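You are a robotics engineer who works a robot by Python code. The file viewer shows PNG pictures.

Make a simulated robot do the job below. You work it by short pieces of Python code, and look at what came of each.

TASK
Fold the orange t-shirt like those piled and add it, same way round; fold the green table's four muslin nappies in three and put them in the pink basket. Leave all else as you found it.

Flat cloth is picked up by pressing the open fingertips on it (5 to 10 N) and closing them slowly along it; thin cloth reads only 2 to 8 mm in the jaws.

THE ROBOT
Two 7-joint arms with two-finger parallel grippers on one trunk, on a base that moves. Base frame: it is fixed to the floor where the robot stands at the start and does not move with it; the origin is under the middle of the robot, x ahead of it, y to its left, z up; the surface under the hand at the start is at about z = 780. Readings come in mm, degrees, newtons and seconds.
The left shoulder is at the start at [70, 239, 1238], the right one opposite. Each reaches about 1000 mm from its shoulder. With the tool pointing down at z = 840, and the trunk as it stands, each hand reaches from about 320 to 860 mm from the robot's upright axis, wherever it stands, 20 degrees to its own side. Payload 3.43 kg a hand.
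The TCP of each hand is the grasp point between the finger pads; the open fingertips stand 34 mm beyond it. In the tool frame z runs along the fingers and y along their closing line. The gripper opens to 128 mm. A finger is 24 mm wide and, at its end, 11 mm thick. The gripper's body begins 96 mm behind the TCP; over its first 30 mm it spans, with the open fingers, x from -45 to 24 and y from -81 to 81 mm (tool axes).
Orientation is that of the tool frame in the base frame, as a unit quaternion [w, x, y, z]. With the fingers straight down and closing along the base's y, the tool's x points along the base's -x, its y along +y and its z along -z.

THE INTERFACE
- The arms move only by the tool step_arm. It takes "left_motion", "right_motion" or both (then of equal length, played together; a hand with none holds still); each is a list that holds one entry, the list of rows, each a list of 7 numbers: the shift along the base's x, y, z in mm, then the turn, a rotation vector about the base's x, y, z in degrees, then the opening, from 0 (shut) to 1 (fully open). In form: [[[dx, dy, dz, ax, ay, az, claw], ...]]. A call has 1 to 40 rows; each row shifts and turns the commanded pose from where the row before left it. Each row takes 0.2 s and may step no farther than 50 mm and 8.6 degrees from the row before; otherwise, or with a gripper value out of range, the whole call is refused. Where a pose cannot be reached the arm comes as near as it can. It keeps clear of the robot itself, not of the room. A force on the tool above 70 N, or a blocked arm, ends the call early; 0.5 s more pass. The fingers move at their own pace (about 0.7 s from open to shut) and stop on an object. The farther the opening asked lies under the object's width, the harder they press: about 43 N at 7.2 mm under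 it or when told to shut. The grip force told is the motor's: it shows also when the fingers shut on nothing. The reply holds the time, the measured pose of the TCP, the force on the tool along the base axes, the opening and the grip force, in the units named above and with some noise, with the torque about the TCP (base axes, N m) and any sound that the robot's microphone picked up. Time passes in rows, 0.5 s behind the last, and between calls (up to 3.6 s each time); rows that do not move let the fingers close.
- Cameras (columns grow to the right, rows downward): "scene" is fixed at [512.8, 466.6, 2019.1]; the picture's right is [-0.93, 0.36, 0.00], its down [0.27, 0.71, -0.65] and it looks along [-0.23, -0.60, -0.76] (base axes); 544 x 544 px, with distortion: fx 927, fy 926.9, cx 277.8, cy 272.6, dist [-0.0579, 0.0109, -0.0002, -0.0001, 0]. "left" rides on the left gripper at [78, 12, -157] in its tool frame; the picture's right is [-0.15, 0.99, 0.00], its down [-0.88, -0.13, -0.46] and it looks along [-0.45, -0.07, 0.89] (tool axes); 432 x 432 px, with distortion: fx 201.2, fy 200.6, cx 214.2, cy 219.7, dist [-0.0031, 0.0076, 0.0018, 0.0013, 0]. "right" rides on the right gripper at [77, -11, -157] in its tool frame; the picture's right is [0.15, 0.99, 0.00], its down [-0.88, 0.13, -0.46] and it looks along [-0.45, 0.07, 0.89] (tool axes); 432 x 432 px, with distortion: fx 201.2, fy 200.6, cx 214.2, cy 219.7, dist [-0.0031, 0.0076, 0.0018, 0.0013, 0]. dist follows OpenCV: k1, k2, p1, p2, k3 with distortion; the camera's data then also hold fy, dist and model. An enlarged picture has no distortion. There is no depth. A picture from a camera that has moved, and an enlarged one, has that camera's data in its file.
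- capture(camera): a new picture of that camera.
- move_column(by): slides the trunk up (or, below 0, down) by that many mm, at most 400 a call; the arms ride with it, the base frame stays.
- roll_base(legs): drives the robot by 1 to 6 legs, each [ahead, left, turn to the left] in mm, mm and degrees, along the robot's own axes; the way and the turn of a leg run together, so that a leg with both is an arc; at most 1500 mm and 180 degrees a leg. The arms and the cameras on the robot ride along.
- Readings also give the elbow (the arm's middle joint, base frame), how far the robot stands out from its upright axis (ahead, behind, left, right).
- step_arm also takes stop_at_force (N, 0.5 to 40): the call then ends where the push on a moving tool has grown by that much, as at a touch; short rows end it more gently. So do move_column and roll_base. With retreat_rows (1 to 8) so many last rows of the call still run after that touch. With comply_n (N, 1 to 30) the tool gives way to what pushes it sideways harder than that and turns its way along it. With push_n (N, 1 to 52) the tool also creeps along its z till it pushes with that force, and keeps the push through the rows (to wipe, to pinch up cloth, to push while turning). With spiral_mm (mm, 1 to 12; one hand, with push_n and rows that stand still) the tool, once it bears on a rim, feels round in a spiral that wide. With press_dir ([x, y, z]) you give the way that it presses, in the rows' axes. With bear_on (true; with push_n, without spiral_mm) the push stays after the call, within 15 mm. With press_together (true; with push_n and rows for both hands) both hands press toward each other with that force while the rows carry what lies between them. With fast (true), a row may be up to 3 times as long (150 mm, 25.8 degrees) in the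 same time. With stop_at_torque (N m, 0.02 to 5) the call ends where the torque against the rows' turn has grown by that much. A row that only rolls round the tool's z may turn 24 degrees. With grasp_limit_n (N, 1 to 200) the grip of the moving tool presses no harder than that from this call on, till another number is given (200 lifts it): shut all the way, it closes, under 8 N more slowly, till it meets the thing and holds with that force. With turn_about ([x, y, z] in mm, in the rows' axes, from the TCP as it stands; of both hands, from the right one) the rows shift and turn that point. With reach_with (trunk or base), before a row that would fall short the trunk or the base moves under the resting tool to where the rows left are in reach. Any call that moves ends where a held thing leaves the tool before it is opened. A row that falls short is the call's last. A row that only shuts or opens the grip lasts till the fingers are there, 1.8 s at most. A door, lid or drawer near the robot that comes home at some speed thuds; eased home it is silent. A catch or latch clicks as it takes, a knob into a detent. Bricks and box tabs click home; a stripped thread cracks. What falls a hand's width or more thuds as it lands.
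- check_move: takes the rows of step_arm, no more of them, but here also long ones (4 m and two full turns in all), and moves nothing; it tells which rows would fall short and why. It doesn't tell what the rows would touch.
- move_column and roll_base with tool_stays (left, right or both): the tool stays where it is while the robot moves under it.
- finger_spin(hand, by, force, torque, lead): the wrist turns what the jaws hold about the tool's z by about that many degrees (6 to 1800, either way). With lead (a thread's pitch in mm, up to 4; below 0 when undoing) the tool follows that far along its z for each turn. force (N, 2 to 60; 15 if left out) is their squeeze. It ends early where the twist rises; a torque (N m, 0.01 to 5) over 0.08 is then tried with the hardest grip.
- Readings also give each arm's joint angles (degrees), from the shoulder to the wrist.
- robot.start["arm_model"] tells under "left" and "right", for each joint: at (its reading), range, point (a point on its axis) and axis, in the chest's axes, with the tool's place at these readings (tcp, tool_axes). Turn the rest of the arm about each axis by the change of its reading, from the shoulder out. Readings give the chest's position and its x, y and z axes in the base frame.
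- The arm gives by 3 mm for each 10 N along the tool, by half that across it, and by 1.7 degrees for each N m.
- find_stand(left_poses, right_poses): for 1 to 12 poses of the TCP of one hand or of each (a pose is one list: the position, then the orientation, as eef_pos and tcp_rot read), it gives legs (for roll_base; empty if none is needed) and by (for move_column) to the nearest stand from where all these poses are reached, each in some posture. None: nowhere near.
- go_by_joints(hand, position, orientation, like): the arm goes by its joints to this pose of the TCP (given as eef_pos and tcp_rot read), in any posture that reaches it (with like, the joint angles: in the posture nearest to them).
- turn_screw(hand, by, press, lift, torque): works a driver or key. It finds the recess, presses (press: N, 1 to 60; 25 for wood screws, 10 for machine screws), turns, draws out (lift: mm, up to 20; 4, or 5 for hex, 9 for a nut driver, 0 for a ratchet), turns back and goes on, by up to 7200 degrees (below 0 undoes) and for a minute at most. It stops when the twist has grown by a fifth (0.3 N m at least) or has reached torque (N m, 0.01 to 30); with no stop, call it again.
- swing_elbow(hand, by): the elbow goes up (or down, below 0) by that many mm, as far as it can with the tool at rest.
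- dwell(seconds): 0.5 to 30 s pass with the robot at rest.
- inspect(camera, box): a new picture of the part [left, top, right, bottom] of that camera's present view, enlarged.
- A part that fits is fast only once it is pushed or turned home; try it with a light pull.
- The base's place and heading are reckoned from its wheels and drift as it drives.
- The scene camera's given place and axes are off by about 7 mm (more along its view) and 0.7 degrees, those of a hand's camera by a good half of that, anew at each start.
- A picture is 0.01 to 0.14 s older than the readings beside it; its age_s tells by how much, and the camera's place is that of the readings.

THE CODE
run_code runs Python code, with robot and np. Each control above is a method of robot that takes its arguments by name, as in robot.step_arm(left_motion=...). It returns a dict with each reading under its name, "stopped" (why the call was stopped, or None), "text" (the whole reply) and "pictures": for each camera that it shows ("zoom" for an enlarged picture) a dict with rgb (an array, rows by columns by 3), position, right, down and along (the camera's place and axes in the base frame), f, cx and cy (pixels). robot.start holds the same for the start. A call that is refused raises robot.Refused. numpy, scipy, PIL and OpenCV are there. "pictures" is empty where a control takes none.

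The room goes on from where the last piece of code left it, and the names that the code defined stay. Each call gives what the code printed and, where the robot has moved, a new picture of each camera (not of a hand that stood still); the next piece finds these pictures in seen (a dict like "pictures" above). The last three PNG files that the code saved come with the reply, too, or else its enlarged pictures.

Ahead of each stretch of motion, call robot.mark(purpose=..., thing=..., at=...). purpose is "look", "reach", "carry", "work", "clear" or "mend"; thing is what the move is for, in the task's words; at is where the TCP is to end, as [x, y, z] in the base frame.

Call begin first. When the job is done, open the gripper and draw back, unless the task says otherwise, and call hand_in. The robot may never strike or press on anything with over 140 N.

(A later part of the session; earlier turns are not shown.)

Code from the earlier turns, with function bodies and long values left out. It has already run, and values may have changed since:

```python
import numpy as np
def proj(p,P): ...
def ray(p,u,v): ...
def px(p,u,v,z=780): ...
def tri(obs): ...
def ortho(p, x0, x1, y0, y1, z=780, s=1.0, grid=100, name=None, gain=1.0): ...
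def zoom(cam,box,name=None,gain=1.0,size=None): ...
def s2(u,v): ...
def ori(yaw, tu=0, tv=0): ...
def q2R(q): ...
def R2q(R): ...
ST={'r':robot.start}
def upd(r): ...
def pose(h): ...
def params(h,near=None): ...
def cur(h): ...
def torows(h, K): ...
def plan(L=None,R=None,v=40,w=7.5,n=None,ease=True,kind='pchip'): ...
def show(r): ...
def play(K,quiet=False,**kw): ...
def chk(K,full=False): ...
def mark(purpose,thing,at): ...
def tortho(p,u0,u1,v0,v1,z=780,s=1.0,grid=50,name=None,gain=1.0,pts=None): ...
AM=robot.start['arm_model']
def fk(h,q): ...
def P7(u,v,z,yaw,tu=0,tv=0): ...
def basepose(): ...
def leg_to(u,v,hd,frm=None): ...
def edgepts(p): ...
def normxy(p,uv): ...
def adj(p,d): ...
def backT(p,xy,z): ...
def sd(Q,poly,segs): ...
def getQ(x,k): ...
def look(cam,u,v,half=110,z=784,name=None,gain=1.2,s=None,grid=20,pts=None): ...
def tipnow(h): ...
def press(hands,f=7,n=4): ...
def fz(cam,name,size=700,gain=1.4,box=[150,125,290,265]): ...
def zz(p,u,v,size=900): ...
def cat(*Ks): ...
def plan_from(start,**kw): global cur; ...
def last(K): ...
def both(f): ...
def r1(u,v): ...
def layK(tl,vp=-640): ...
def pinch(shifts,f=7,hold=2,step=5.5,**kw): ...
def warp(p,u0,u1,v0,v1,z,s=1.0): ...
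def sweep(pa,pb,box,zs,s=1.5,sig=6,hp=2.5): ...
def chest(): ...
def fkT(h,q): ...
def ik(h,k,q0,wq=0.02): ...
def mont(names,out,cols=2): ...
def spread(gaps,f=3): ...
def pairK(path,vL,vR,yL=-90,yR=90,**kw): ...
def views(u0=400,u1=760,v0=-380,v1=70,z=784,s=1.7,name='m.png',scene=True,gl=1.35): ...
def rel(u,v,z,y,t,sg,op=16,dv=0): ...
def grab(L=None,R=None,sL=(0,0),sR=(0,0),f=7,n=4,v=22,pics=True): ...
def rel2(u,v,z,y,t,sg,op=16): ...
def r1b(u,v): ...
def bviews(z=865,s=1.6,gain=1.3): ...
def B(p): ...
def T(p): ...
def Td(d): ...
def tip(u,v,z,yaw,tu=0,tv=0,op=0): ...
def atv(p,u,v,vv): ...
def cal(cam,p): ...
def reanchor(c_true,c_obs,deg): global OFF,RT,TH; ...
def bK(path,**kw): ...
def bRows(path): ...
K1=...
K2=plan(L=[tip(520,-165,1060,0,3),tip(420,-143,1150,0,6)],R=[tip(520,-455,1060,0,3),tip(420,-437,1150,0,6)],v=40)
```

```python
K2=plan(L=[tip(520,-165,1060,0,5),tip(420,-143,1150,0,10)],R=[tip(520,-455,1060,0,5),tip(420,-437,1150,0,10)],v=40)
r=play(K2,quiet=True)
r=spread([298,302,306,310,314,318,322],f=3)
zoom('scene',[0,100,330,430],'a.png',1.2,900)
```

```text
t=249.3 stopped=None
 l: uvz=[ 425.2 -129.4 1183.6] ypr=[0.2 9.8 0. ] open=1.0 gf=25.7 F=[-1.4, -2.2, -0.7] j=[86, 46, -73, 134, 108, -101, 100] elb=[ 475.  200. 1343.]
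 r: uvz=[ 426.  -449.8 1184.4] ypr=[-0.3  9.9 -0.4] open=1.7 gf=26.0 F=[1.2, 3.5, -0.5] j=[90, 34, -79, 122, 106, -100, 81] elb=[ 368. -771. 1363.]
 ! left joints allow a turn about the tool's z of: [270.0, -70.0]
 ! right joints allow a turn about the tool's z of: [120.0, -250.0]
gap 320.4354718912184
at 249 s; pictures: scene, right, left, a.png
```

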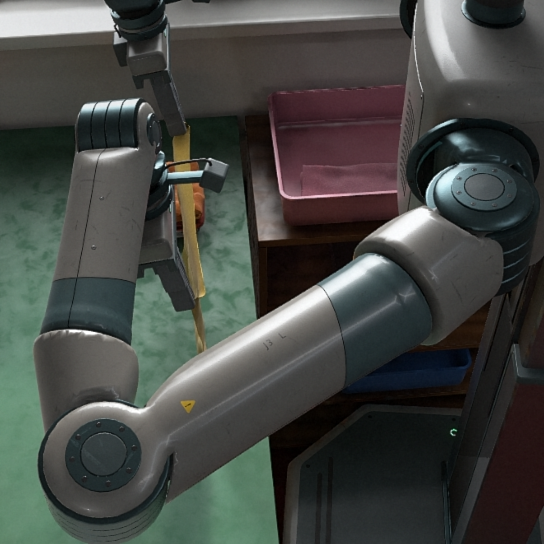

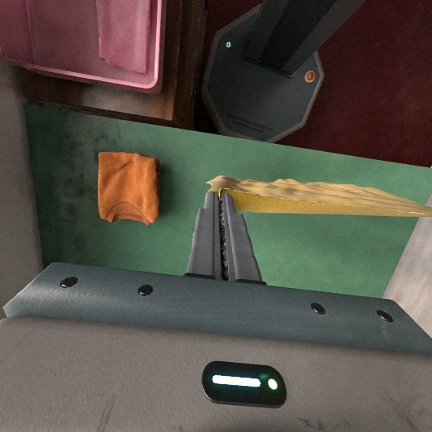

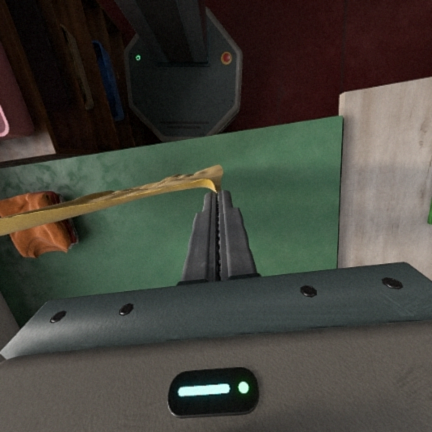

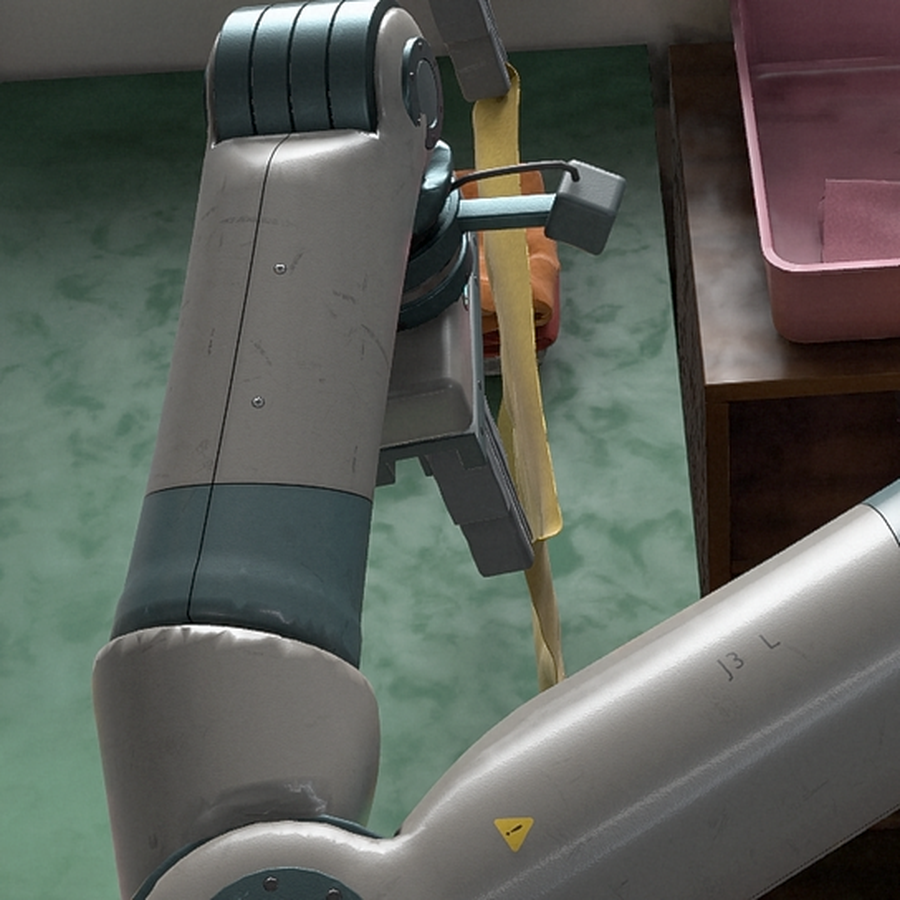

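```python
zl=zoom('left',[120,130,260,230],'a.png',1.4,700); zr=zoom('right',[180,140,320,240],'b.png',1.0,700); mont(['a.png','b.png'],'m.png')
print(tipnow('left'),tipnow('right'))
```

```text
[ 419.36658842 -129.37428457 1150.10107496] [ 420.15446211 -449.58438691 1150.90698226]
at 252 s; pictures: m.png
```

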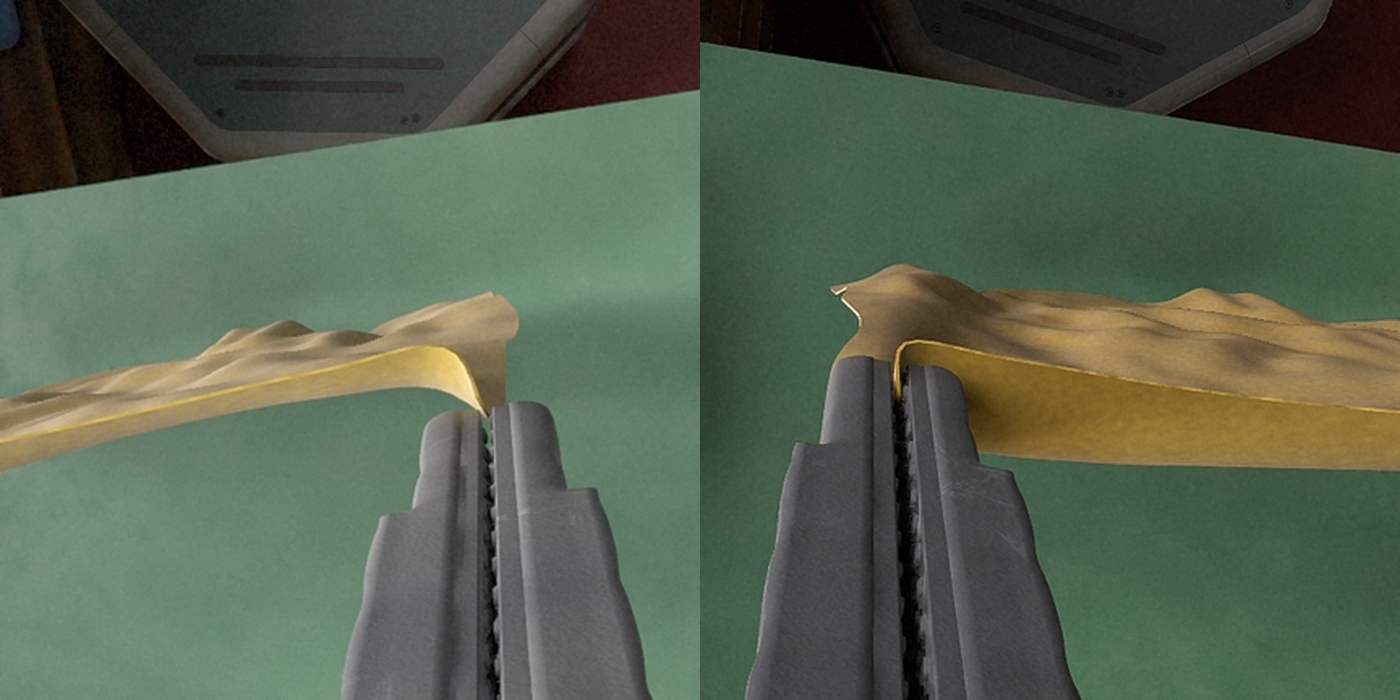

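```python
vL,vR=-132,-447
mark('work','yellow nappy',tip(740,-290,897,0,-4)[:3])
path=[(410,1125,11,0),(425,1101,10,0),(487,1081,8,0),(575,1031,5,0),(643,981,2,0),(702,931,-1,0),(740,897,-4,0)]
K=pairK(path,vL,vR,0,0,v=30); chk(K)
r=play(K)
mont(views(400,800,-500,-80,783,1.5),'m.png')
```

```text
check 17 rows: every row is in reach
t=255.6 stopped=None
 l: uvz=[ 737.7 -131.8  930.8] ypr=[-0.1 -4.  -0.2] open=0.7 gf=24.9 F=[-0.6, -0.7, 1.3] j=[69, 33, -83, 78, 70, -80, 54] elb=[ 495.  118. 1225.]
 r: uvz=[ 737.8 -446.8  930.2] ypr=[ 0.3 -4.1  0.2] open=1.7 gf=25.9 F=[-0.2, 0.5, 0.3] j=[74, 11, -90, 56, 76, -76, 37] elb=[ 432. -617. 1239.]
 ! left joints allow a turn about the tool's z of: [220.0, -120.0]
 ! right joints allow a turn about the tool's z of: [140.0, -210.0]
at 256 s; pictures: scene, right, left, m.png
```

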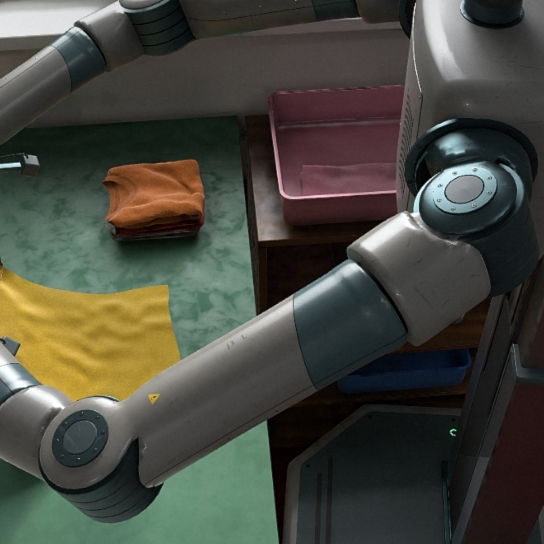

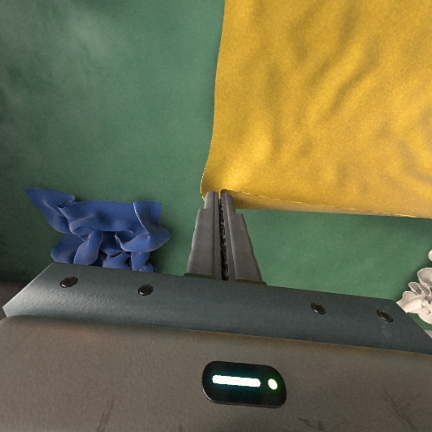

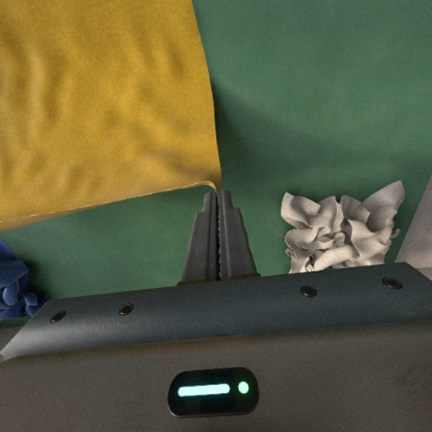

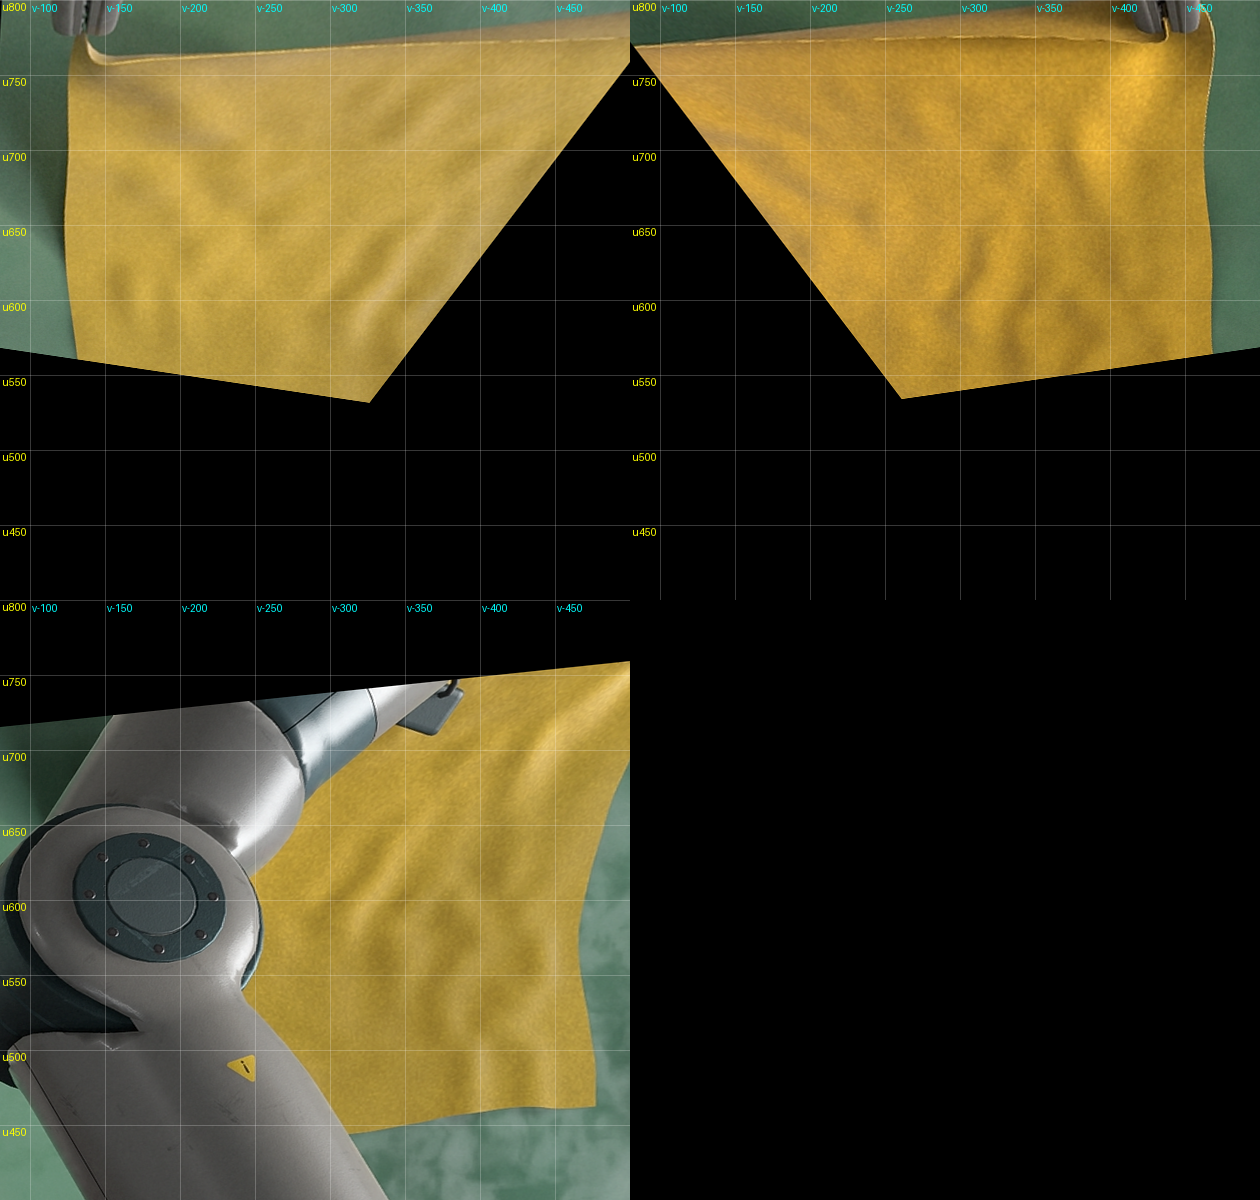

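```python
vL,vR=-134,-450
mark('work','yellow nappy',tip(597,-292,787,0,0)[:3])
path=[(700,878,0,0),(652,863,4,0),(622,838,8,0)]
K=pairK(path,vL,vR,0,0,v=24); chk(K)
r=play(K)
mont(views(400,760,-510,-90,783,1.5),'m.png')
```

```text
check 7 rows: every row is in reach
t=258.0 stopped=None
 l: uvz=[ 626.4 -134.   871.5] ypr=[0.1 8.1 0.2] open=0.7 gf=25.1 F=[-0.8, -0.7, -0.1] j=[63, 36, -84, 87, 75, -82, 60] elb=[ 471.  140. 1189.]
 r: uvz=[ 626.3 -449.5  872.2] ypr=[-0.2  7.9  0.3] open=1.7 gf=26.2 F=[0.9, 1.2, -0.3] j=[69, 17, -92, 70, 79, -81, 45] elb=[ 405. -658. 1202.]
 ! left joints allow a turn about the tool's z of: [230.0, -110.0]
 ! right joints allow a turn about the tool's z of: [130.0, -210.0]
at 258 s; pictures: scene, right, left, m.png
```

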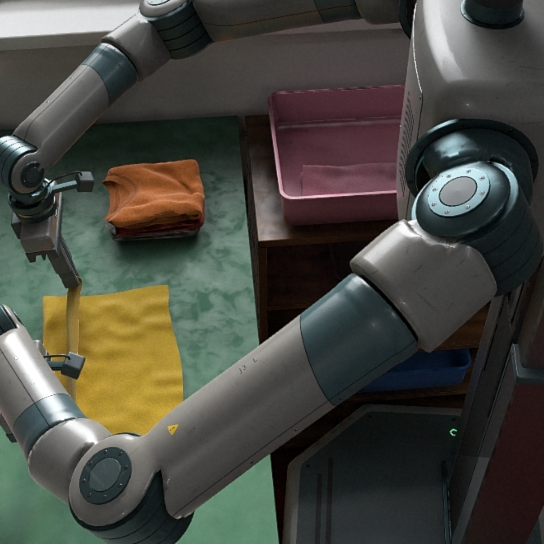

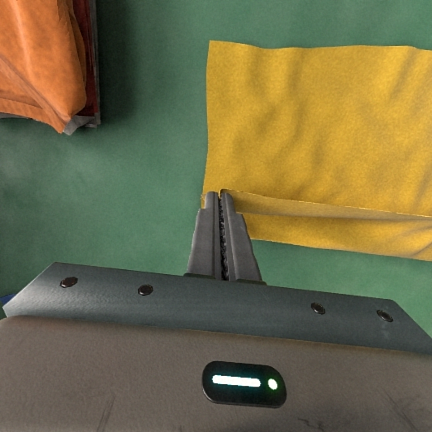

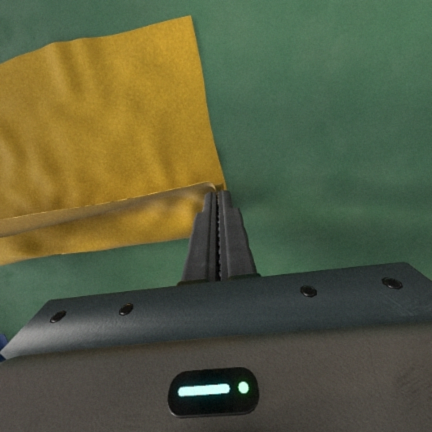

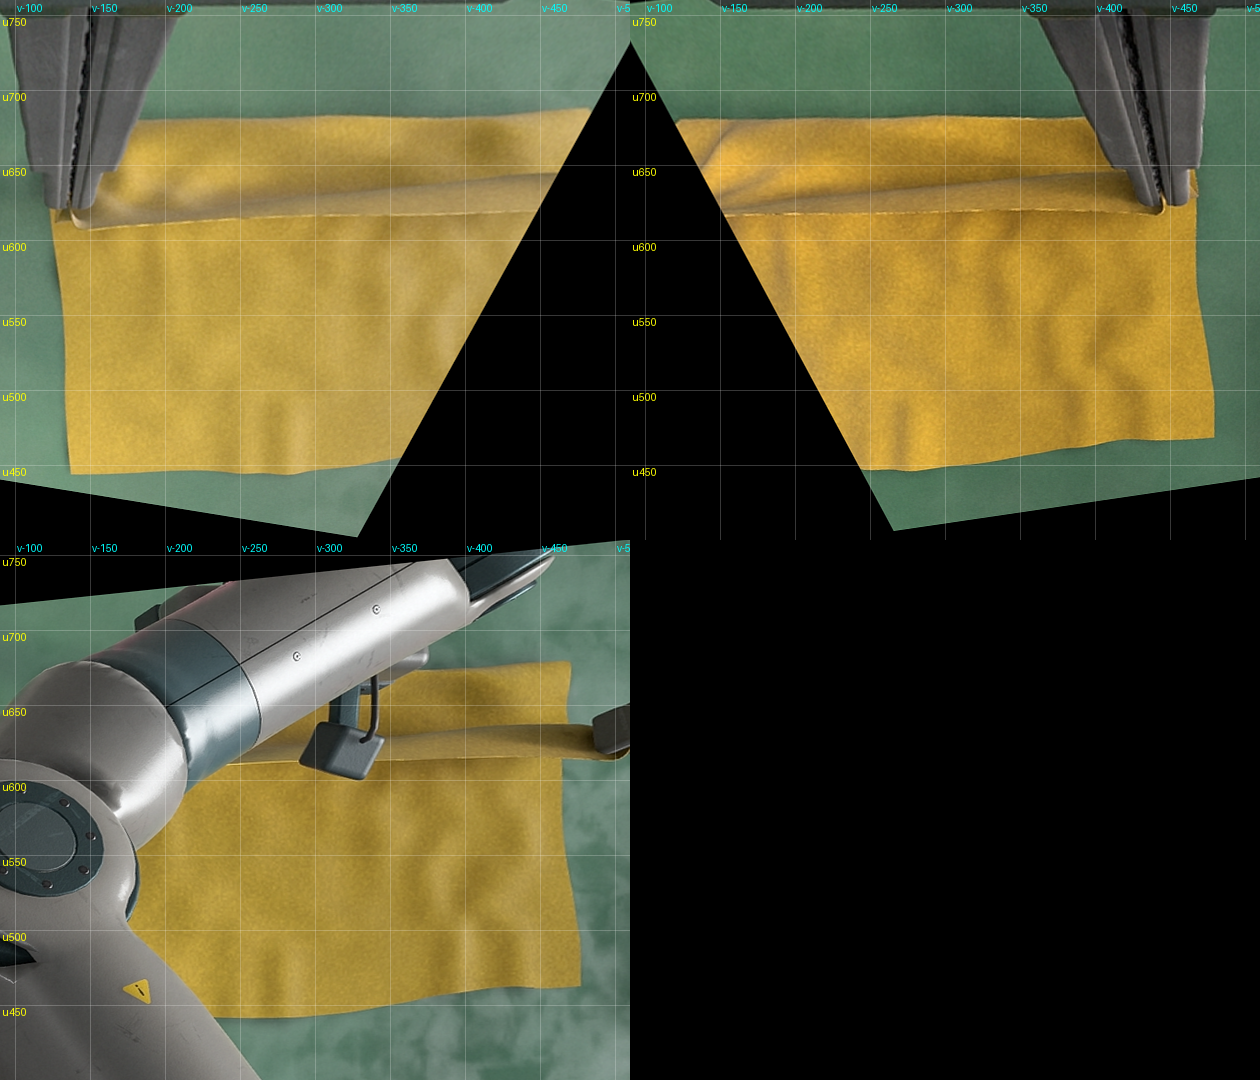

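```python
K=plan(L=[tip(610,-133,812,0,5),tip(604,-133,790,0,2)],R=[tip(603,-451,812,0,5),tip(592,-451,790,0,2)],v=16)
r=play(K)
mont(views(400,760,-510,-90,783,1.5),'m.png')
```

```text
t=259.4 stopped=None
 l: uvz=[ 605.2 -133.2  824.6] ypr=[-0.1  2.2 -0.2] open=0.7 gf=25.3 F=[-0.1, -1.6, -0.4] j=[59, 37, -88, 91, 66, -75, 66] elb=[ 456.  149. 1167.]
 r: uvz=[ 593.5 -452.3  824.4] ypr=[ 0.   2.  -0.3] open=1.7 gf=26.1 F=[1.4, 1.0, 1.3] j=[64, 22, -94, 79, 70, -74, 52] elb=[ 378. -686. 1172.]
 ! left joints allow a turn about the tool's z of: [240.0, -170.0]
 ! right joints allow a turn about the tool's z of: [170.0, -220.0]
at 259 s; pictures: scene, right, left, m.png
```

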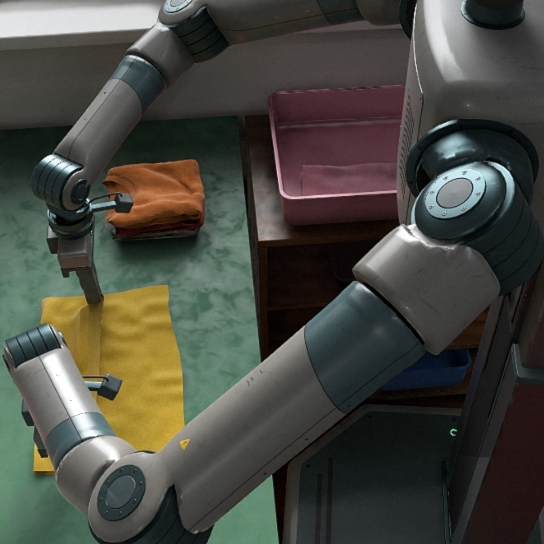

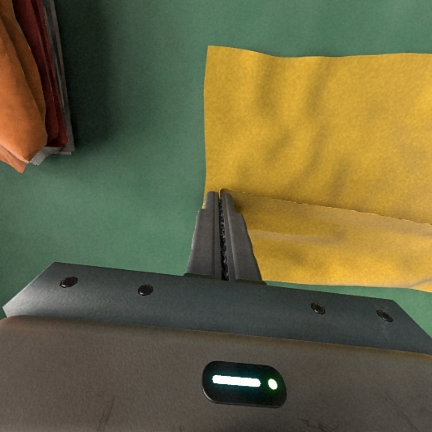

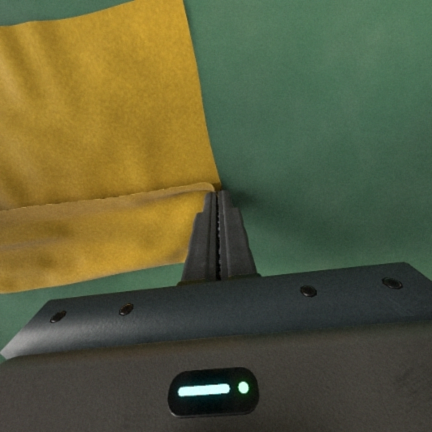

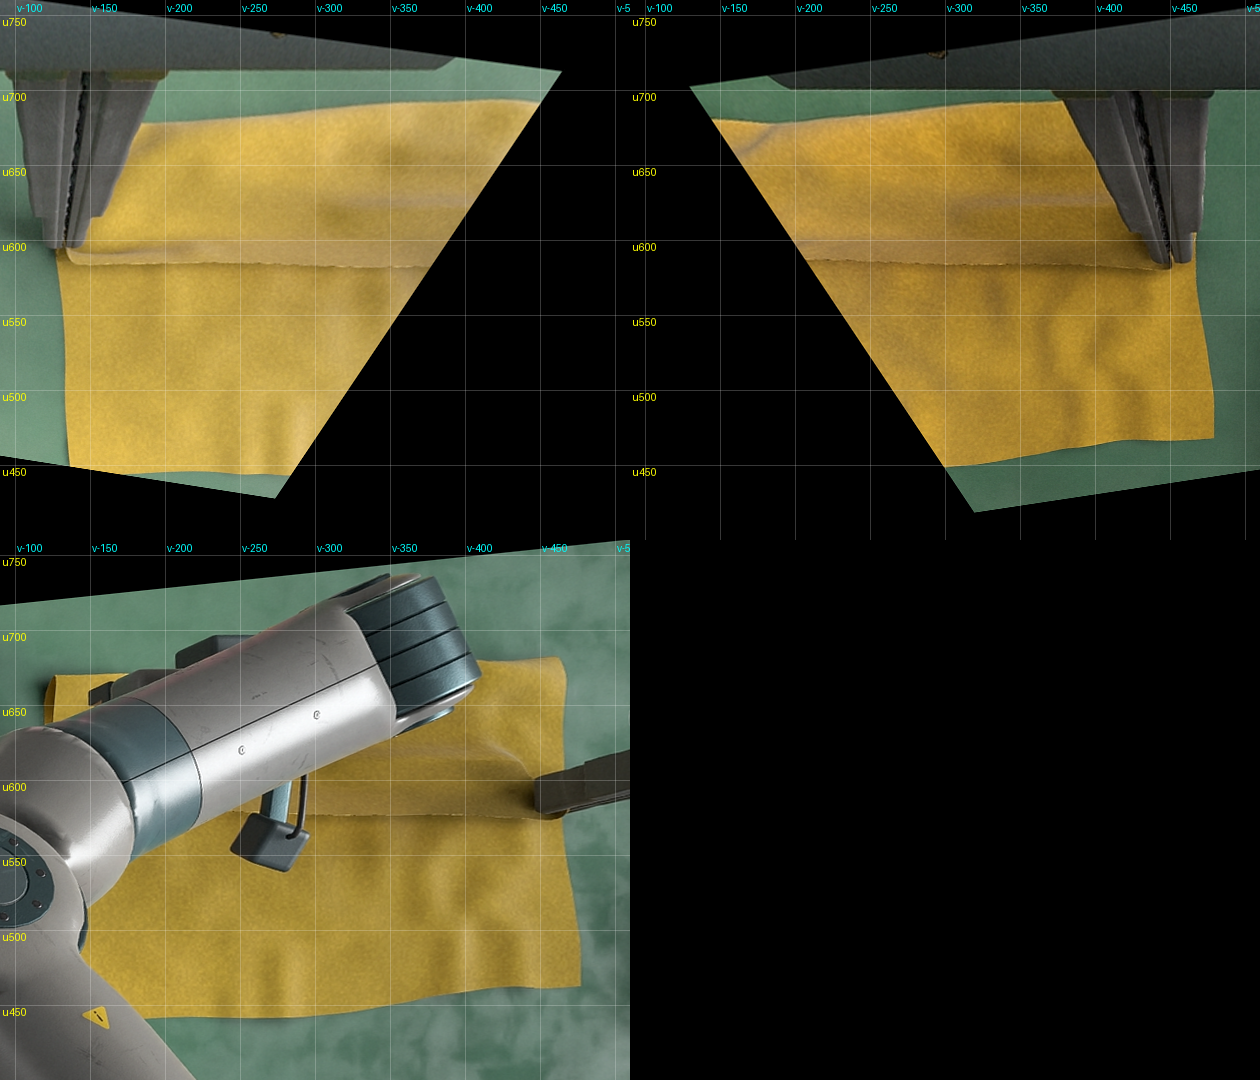

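```python
mark('clear','yellow nappy',tip(580,-292,830,0,0)[:3])
K0={'left':np.array([tip(603,-133,788,0,2,0,12),tip(601,-132,789,0,2,0,20),tip(599,-131,791,0,2,0,22)]),
    'right':np.array([tip(591,-452,788,0,2,0,12),tip(590,-453,789,0,2,0,20),tip(589,-454,791,0,2,0,22)])}
K1=plan_from(last(K0),L=[tip(593,-129,812,0,2,0,24),tip(575,-129,845,-12,1,0,30),tip(520,-140,855,-55,0,0,40),tip(482,-150,828,-90,0,0,40)],
   R=[tip(586,-456,812,0,2,0,24),tip(572,-457,845,12,1,0,30),tip(535,-460,855,55,0,0,40),tip(505,-463,828,90,0,0,40)],v=30,w=8)
K=cat(K0,K1); chk(K)
play({h:K[h][:6] for h in K},quiet=True)
mark('reach','yellow nappy',tip(493,-306,781,0,0)[:3])
r=play({h:K[h][6:] for h in K})
mont(views(400,760,-510,-90,783,1.5),'m.png')
```

```text
check 18 rows: every row is in reach
t=264.0 stopped=None
 l: uvz=[ 482.5 -150.   861.8] ypr=[-89.9   0.3  -0.1] open=40.8 gf=0.0 F=[0.3, 0.5, 0.6] j=[66, 40, -102, 117, 60, -75, 2] elb=[ 462.  172. 1204.]
 r: uvz=[ 504.8 -463.   862.3] ypr=[90.2 -0.   0.2] open=40.8 gf=0.1 F=[0.7, -0.2, 0.1] j=[72, 30, -106, 103, 68, -71, -20] elb=[ 363. -745. 1225.]
 ! left joints allow a turn about the tool's z of: [190.0, -200.0]
 ! right joints allow a turn about the tool's z of: [230.0, -160.0]
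at 264 s; pictures: scene, right, left, m.png
```

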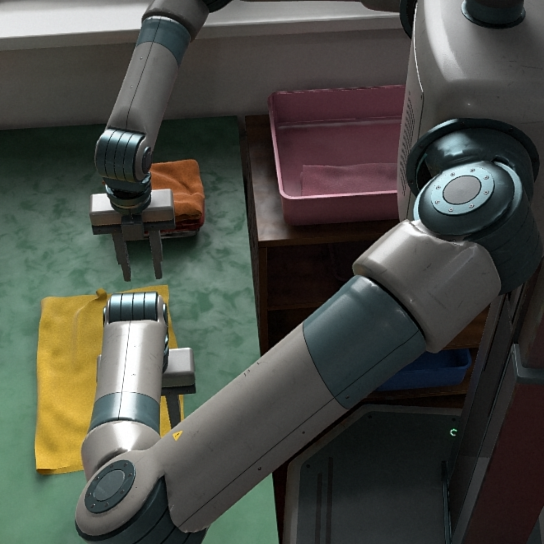

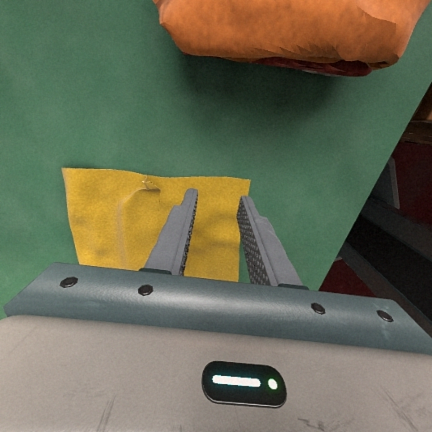

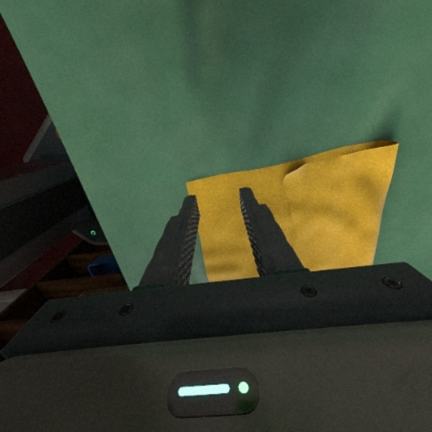

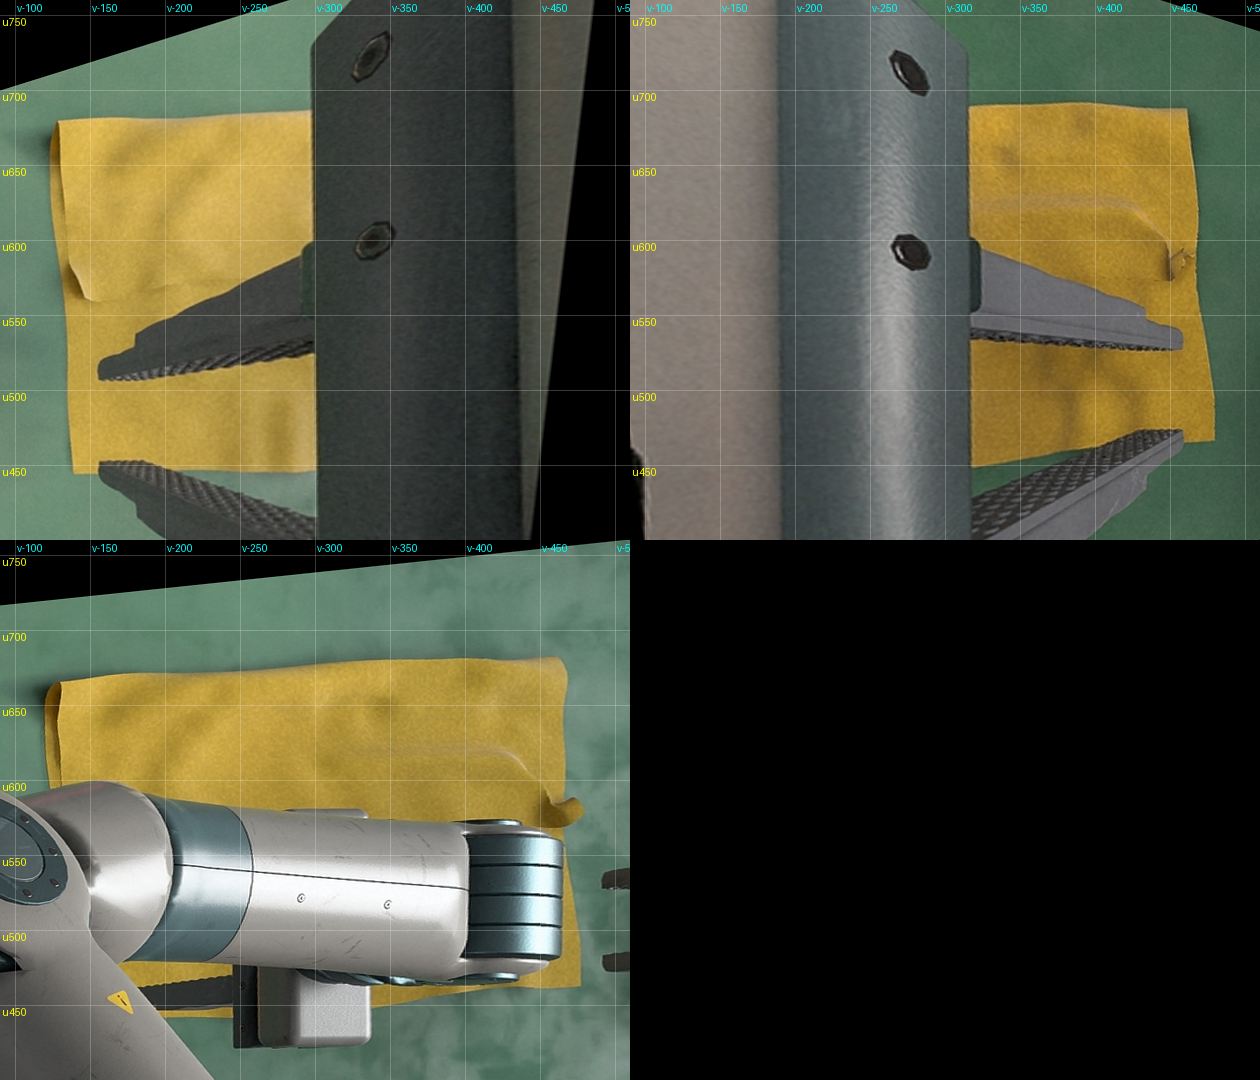

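```python
zoom('right',[110,160,190,240],'a.png',1.1,700); zoom('scene',[70,270,135,335],'b.png',1.1,700)
look('left',490,-165,65,782,'c.png',1.4,s=5.38,grid=10); look('right',510,-450,65,782,'d.png',1.1,s=5.38,grid=10)
mont(['a.png','b.png','c.png','d.png'],'m.png')
```

```text
at 264 s; pictures: m.png
```

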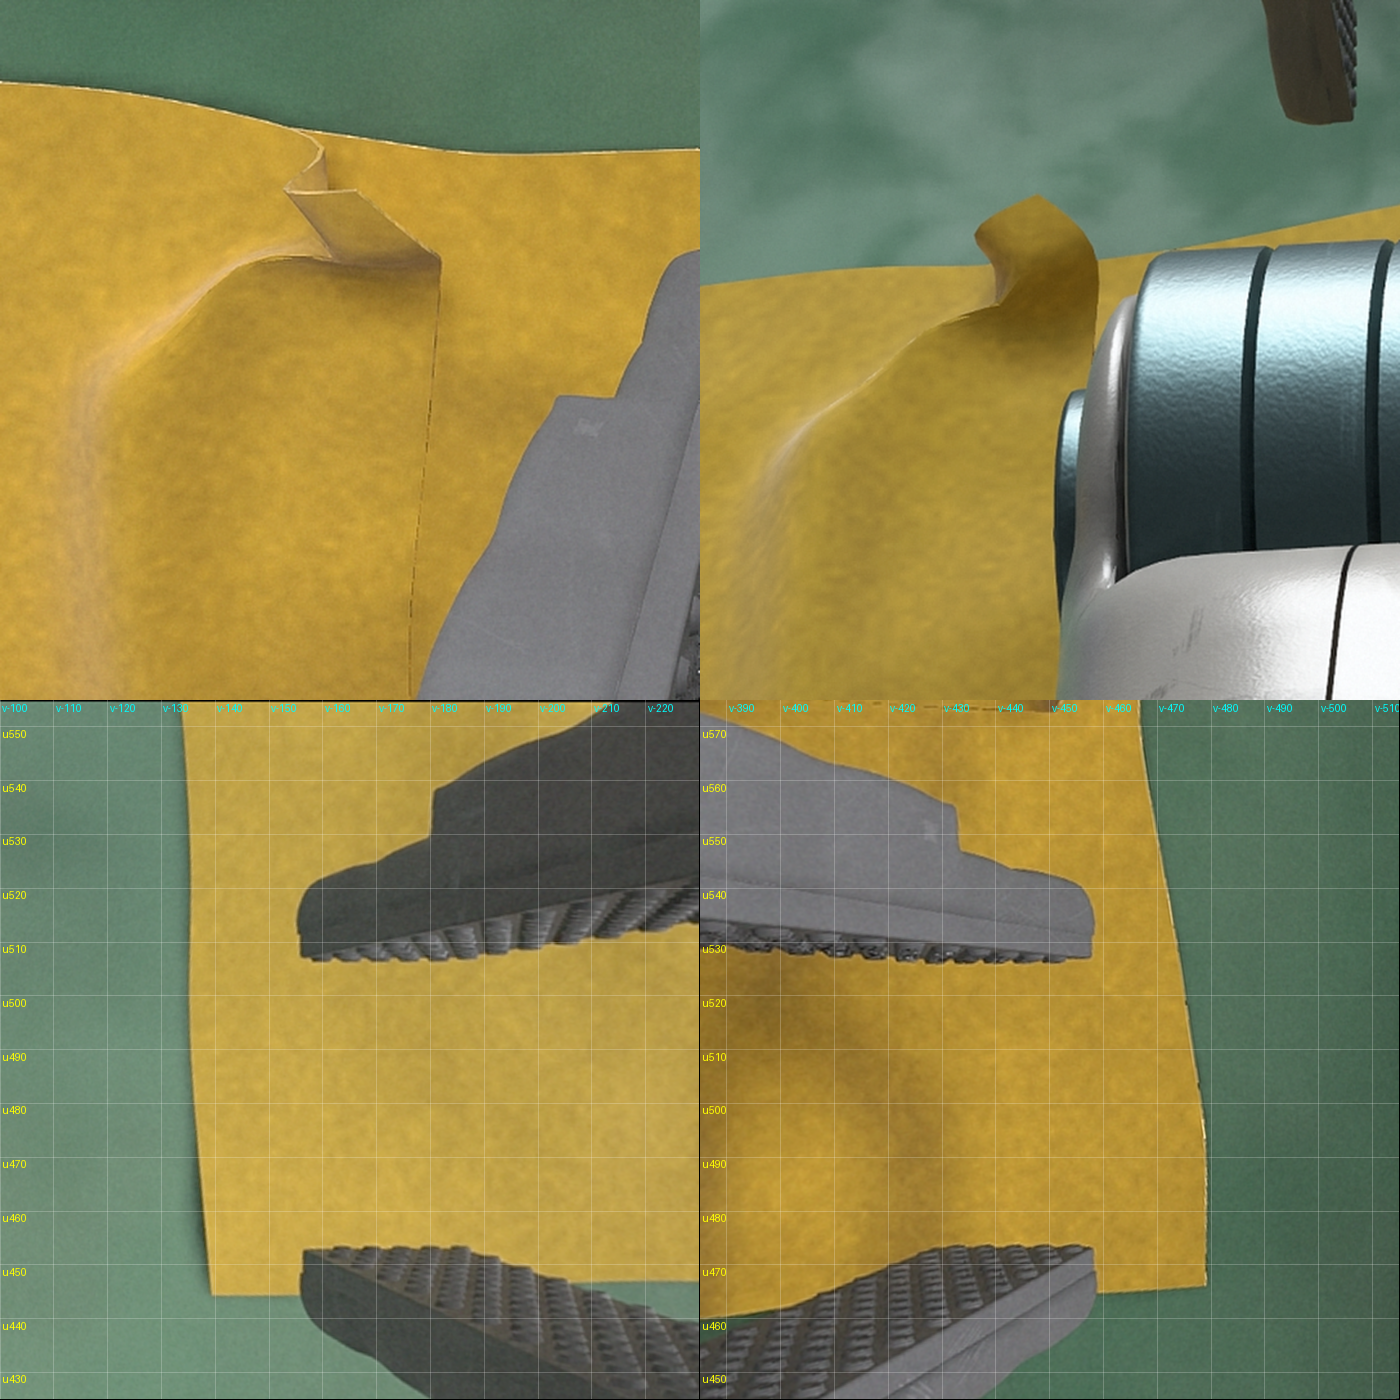

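```python
r=grab(L=[tip(481,-149,800,-90,0,0,40),tip(481,-149,784,-90,0,0,40)],R=[tip(503,-464,800,90,0,0,40),tip(503,-464,784,90,0,0,40)],sL=(19,0),sR=(19,0),f=7)
```

```text
[(array([ 480.4, -148.9,  781.3]), [-0.6, 0.8, 6.5]), (array([ 503.5, -464. ,  780.8]), [0.1, -1.1, 8.0])]
t=268.3 stopped=None
 l: uvz=[ 497.  -149.3  815.2] ypr=[-90.1  -0.    0.2] open=0.0 gf=4.7 F=[-4.7, 3.3, 8.7] j=[62, 39, -103, 109, 58, -70, -2] elb=[ 456.  162. 1181.]
 r: uvz=[ 520.7 -463.8  814.9] ypr=[89.9  0.2 -0.1] open=0.0 gf=6.1 F=[-3.2, 1.0, 5.0] j=[68, 28, -106, 94, 67, -66, -25] elb=[ 365. -727. 1199.]
 ! left joints allow a turn about the tool's z of: [190.0, -250.0]
 ! right joints allow a turn about the tool's z of: [260.0, -150.0]
[array([ 497. , -149.4,  781.2]), array([ 520.5, -463.7,  780.9])]
at 268 s; pictures: scene, right, left, m.png
```

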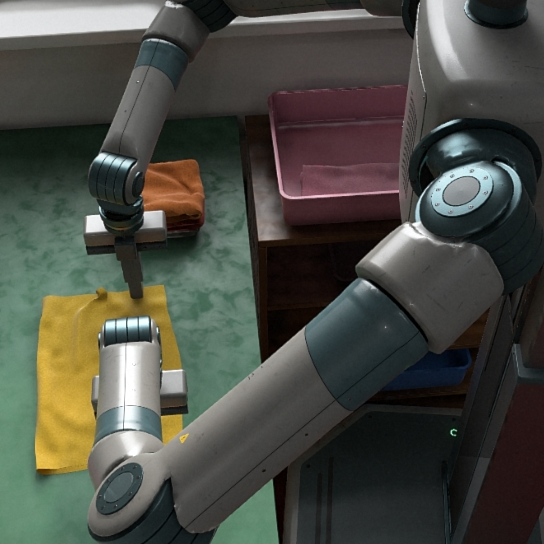

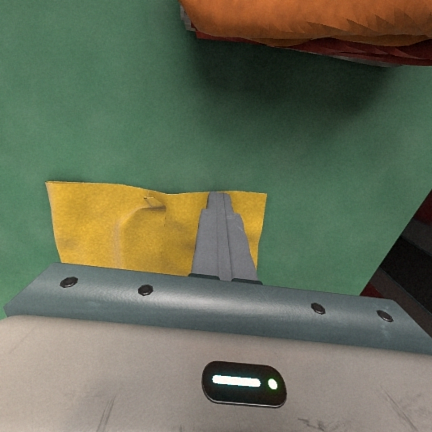

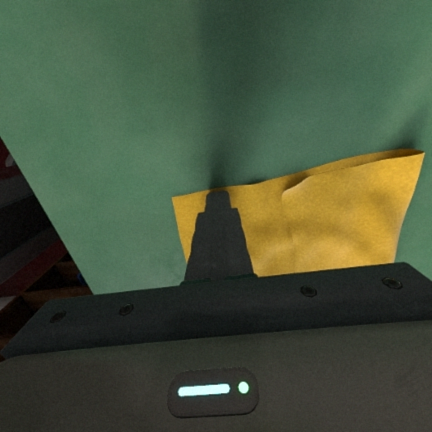

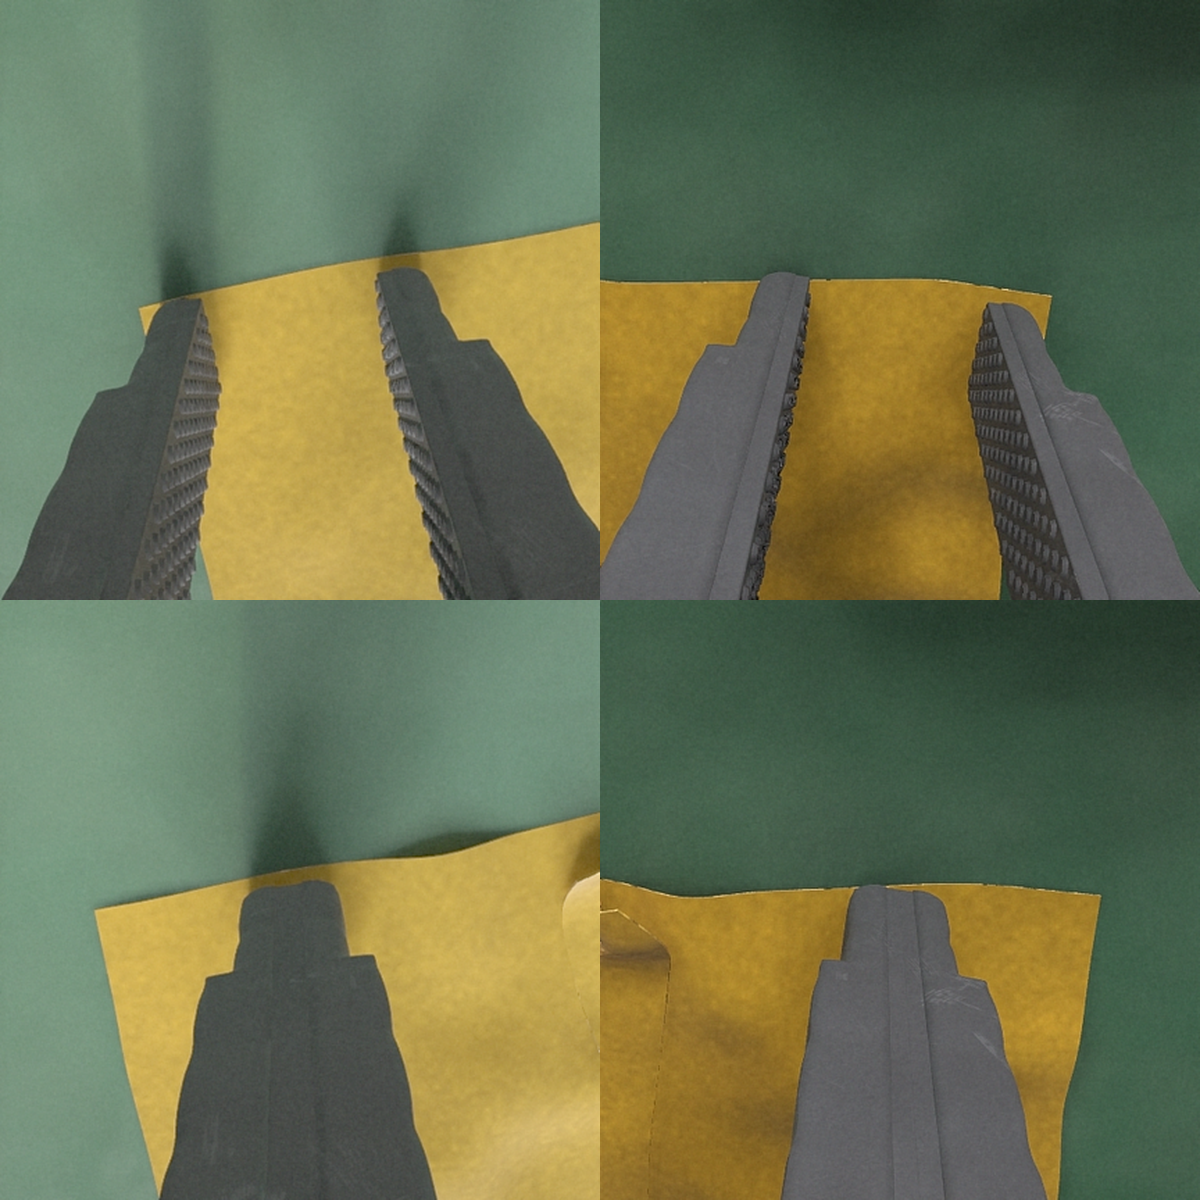

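```python
mark('mend','yellow nappy',tip(672,-297,825,0,0)[:3])
K=plan(L=[tip(498,-149,800,-90,0,0,0),tip(560,-147,835,-90,0,0,20),tip(664,-143,828,-90,0,0,33)],R=[tip(522,-464,800,90,0,0,0),tip(575,-459,840,90,0,0,20),tip(675,-449,828,90,0,0,33)],v=34)
chk(K); r=play(K)
look('left',620,-170,100,785,'c.png',1.4,s=3.5,grid=10); look('right',630,-425,100,785,'d.png',1.1,s=3.5,grid=10)
look('scene',570,-300,200,785,'e.png',1.1,s=1.75,grid=50)
mont(['c.png','d.png','e.png'],'m.png')
```

```text
check 7 rows: every row is in reach
t=270.5 stopped=None
 l: uvz=[ 667.3 -142.4  859.2] ypr=[-90.2  -0.1   0.2] open=33.0 gf=0.1 F=[-0.2, 0.5, -0.1] j=[70, 34, -97, 84, 74, -70, -27] elb=[ 490.  124. 1220.]
 r: uvz=[ 676.6 -449.1  859.7] ypr=[90.1 -0.3 -0. ] open=33.0 gf=0.1 F=[0.6, -0.2, 0.4] j=[72, 14, -100, 63, 80, -69, -47] elb=[ 418. -640. 1221.]
 ! left joints allow a turn about the tool's z of: [140.0, -260.0]
 ! right joints allow a turn about the tool's z of: [220.0, -120.0]
at 271 s; pictures: scene, right, left, m.png
```

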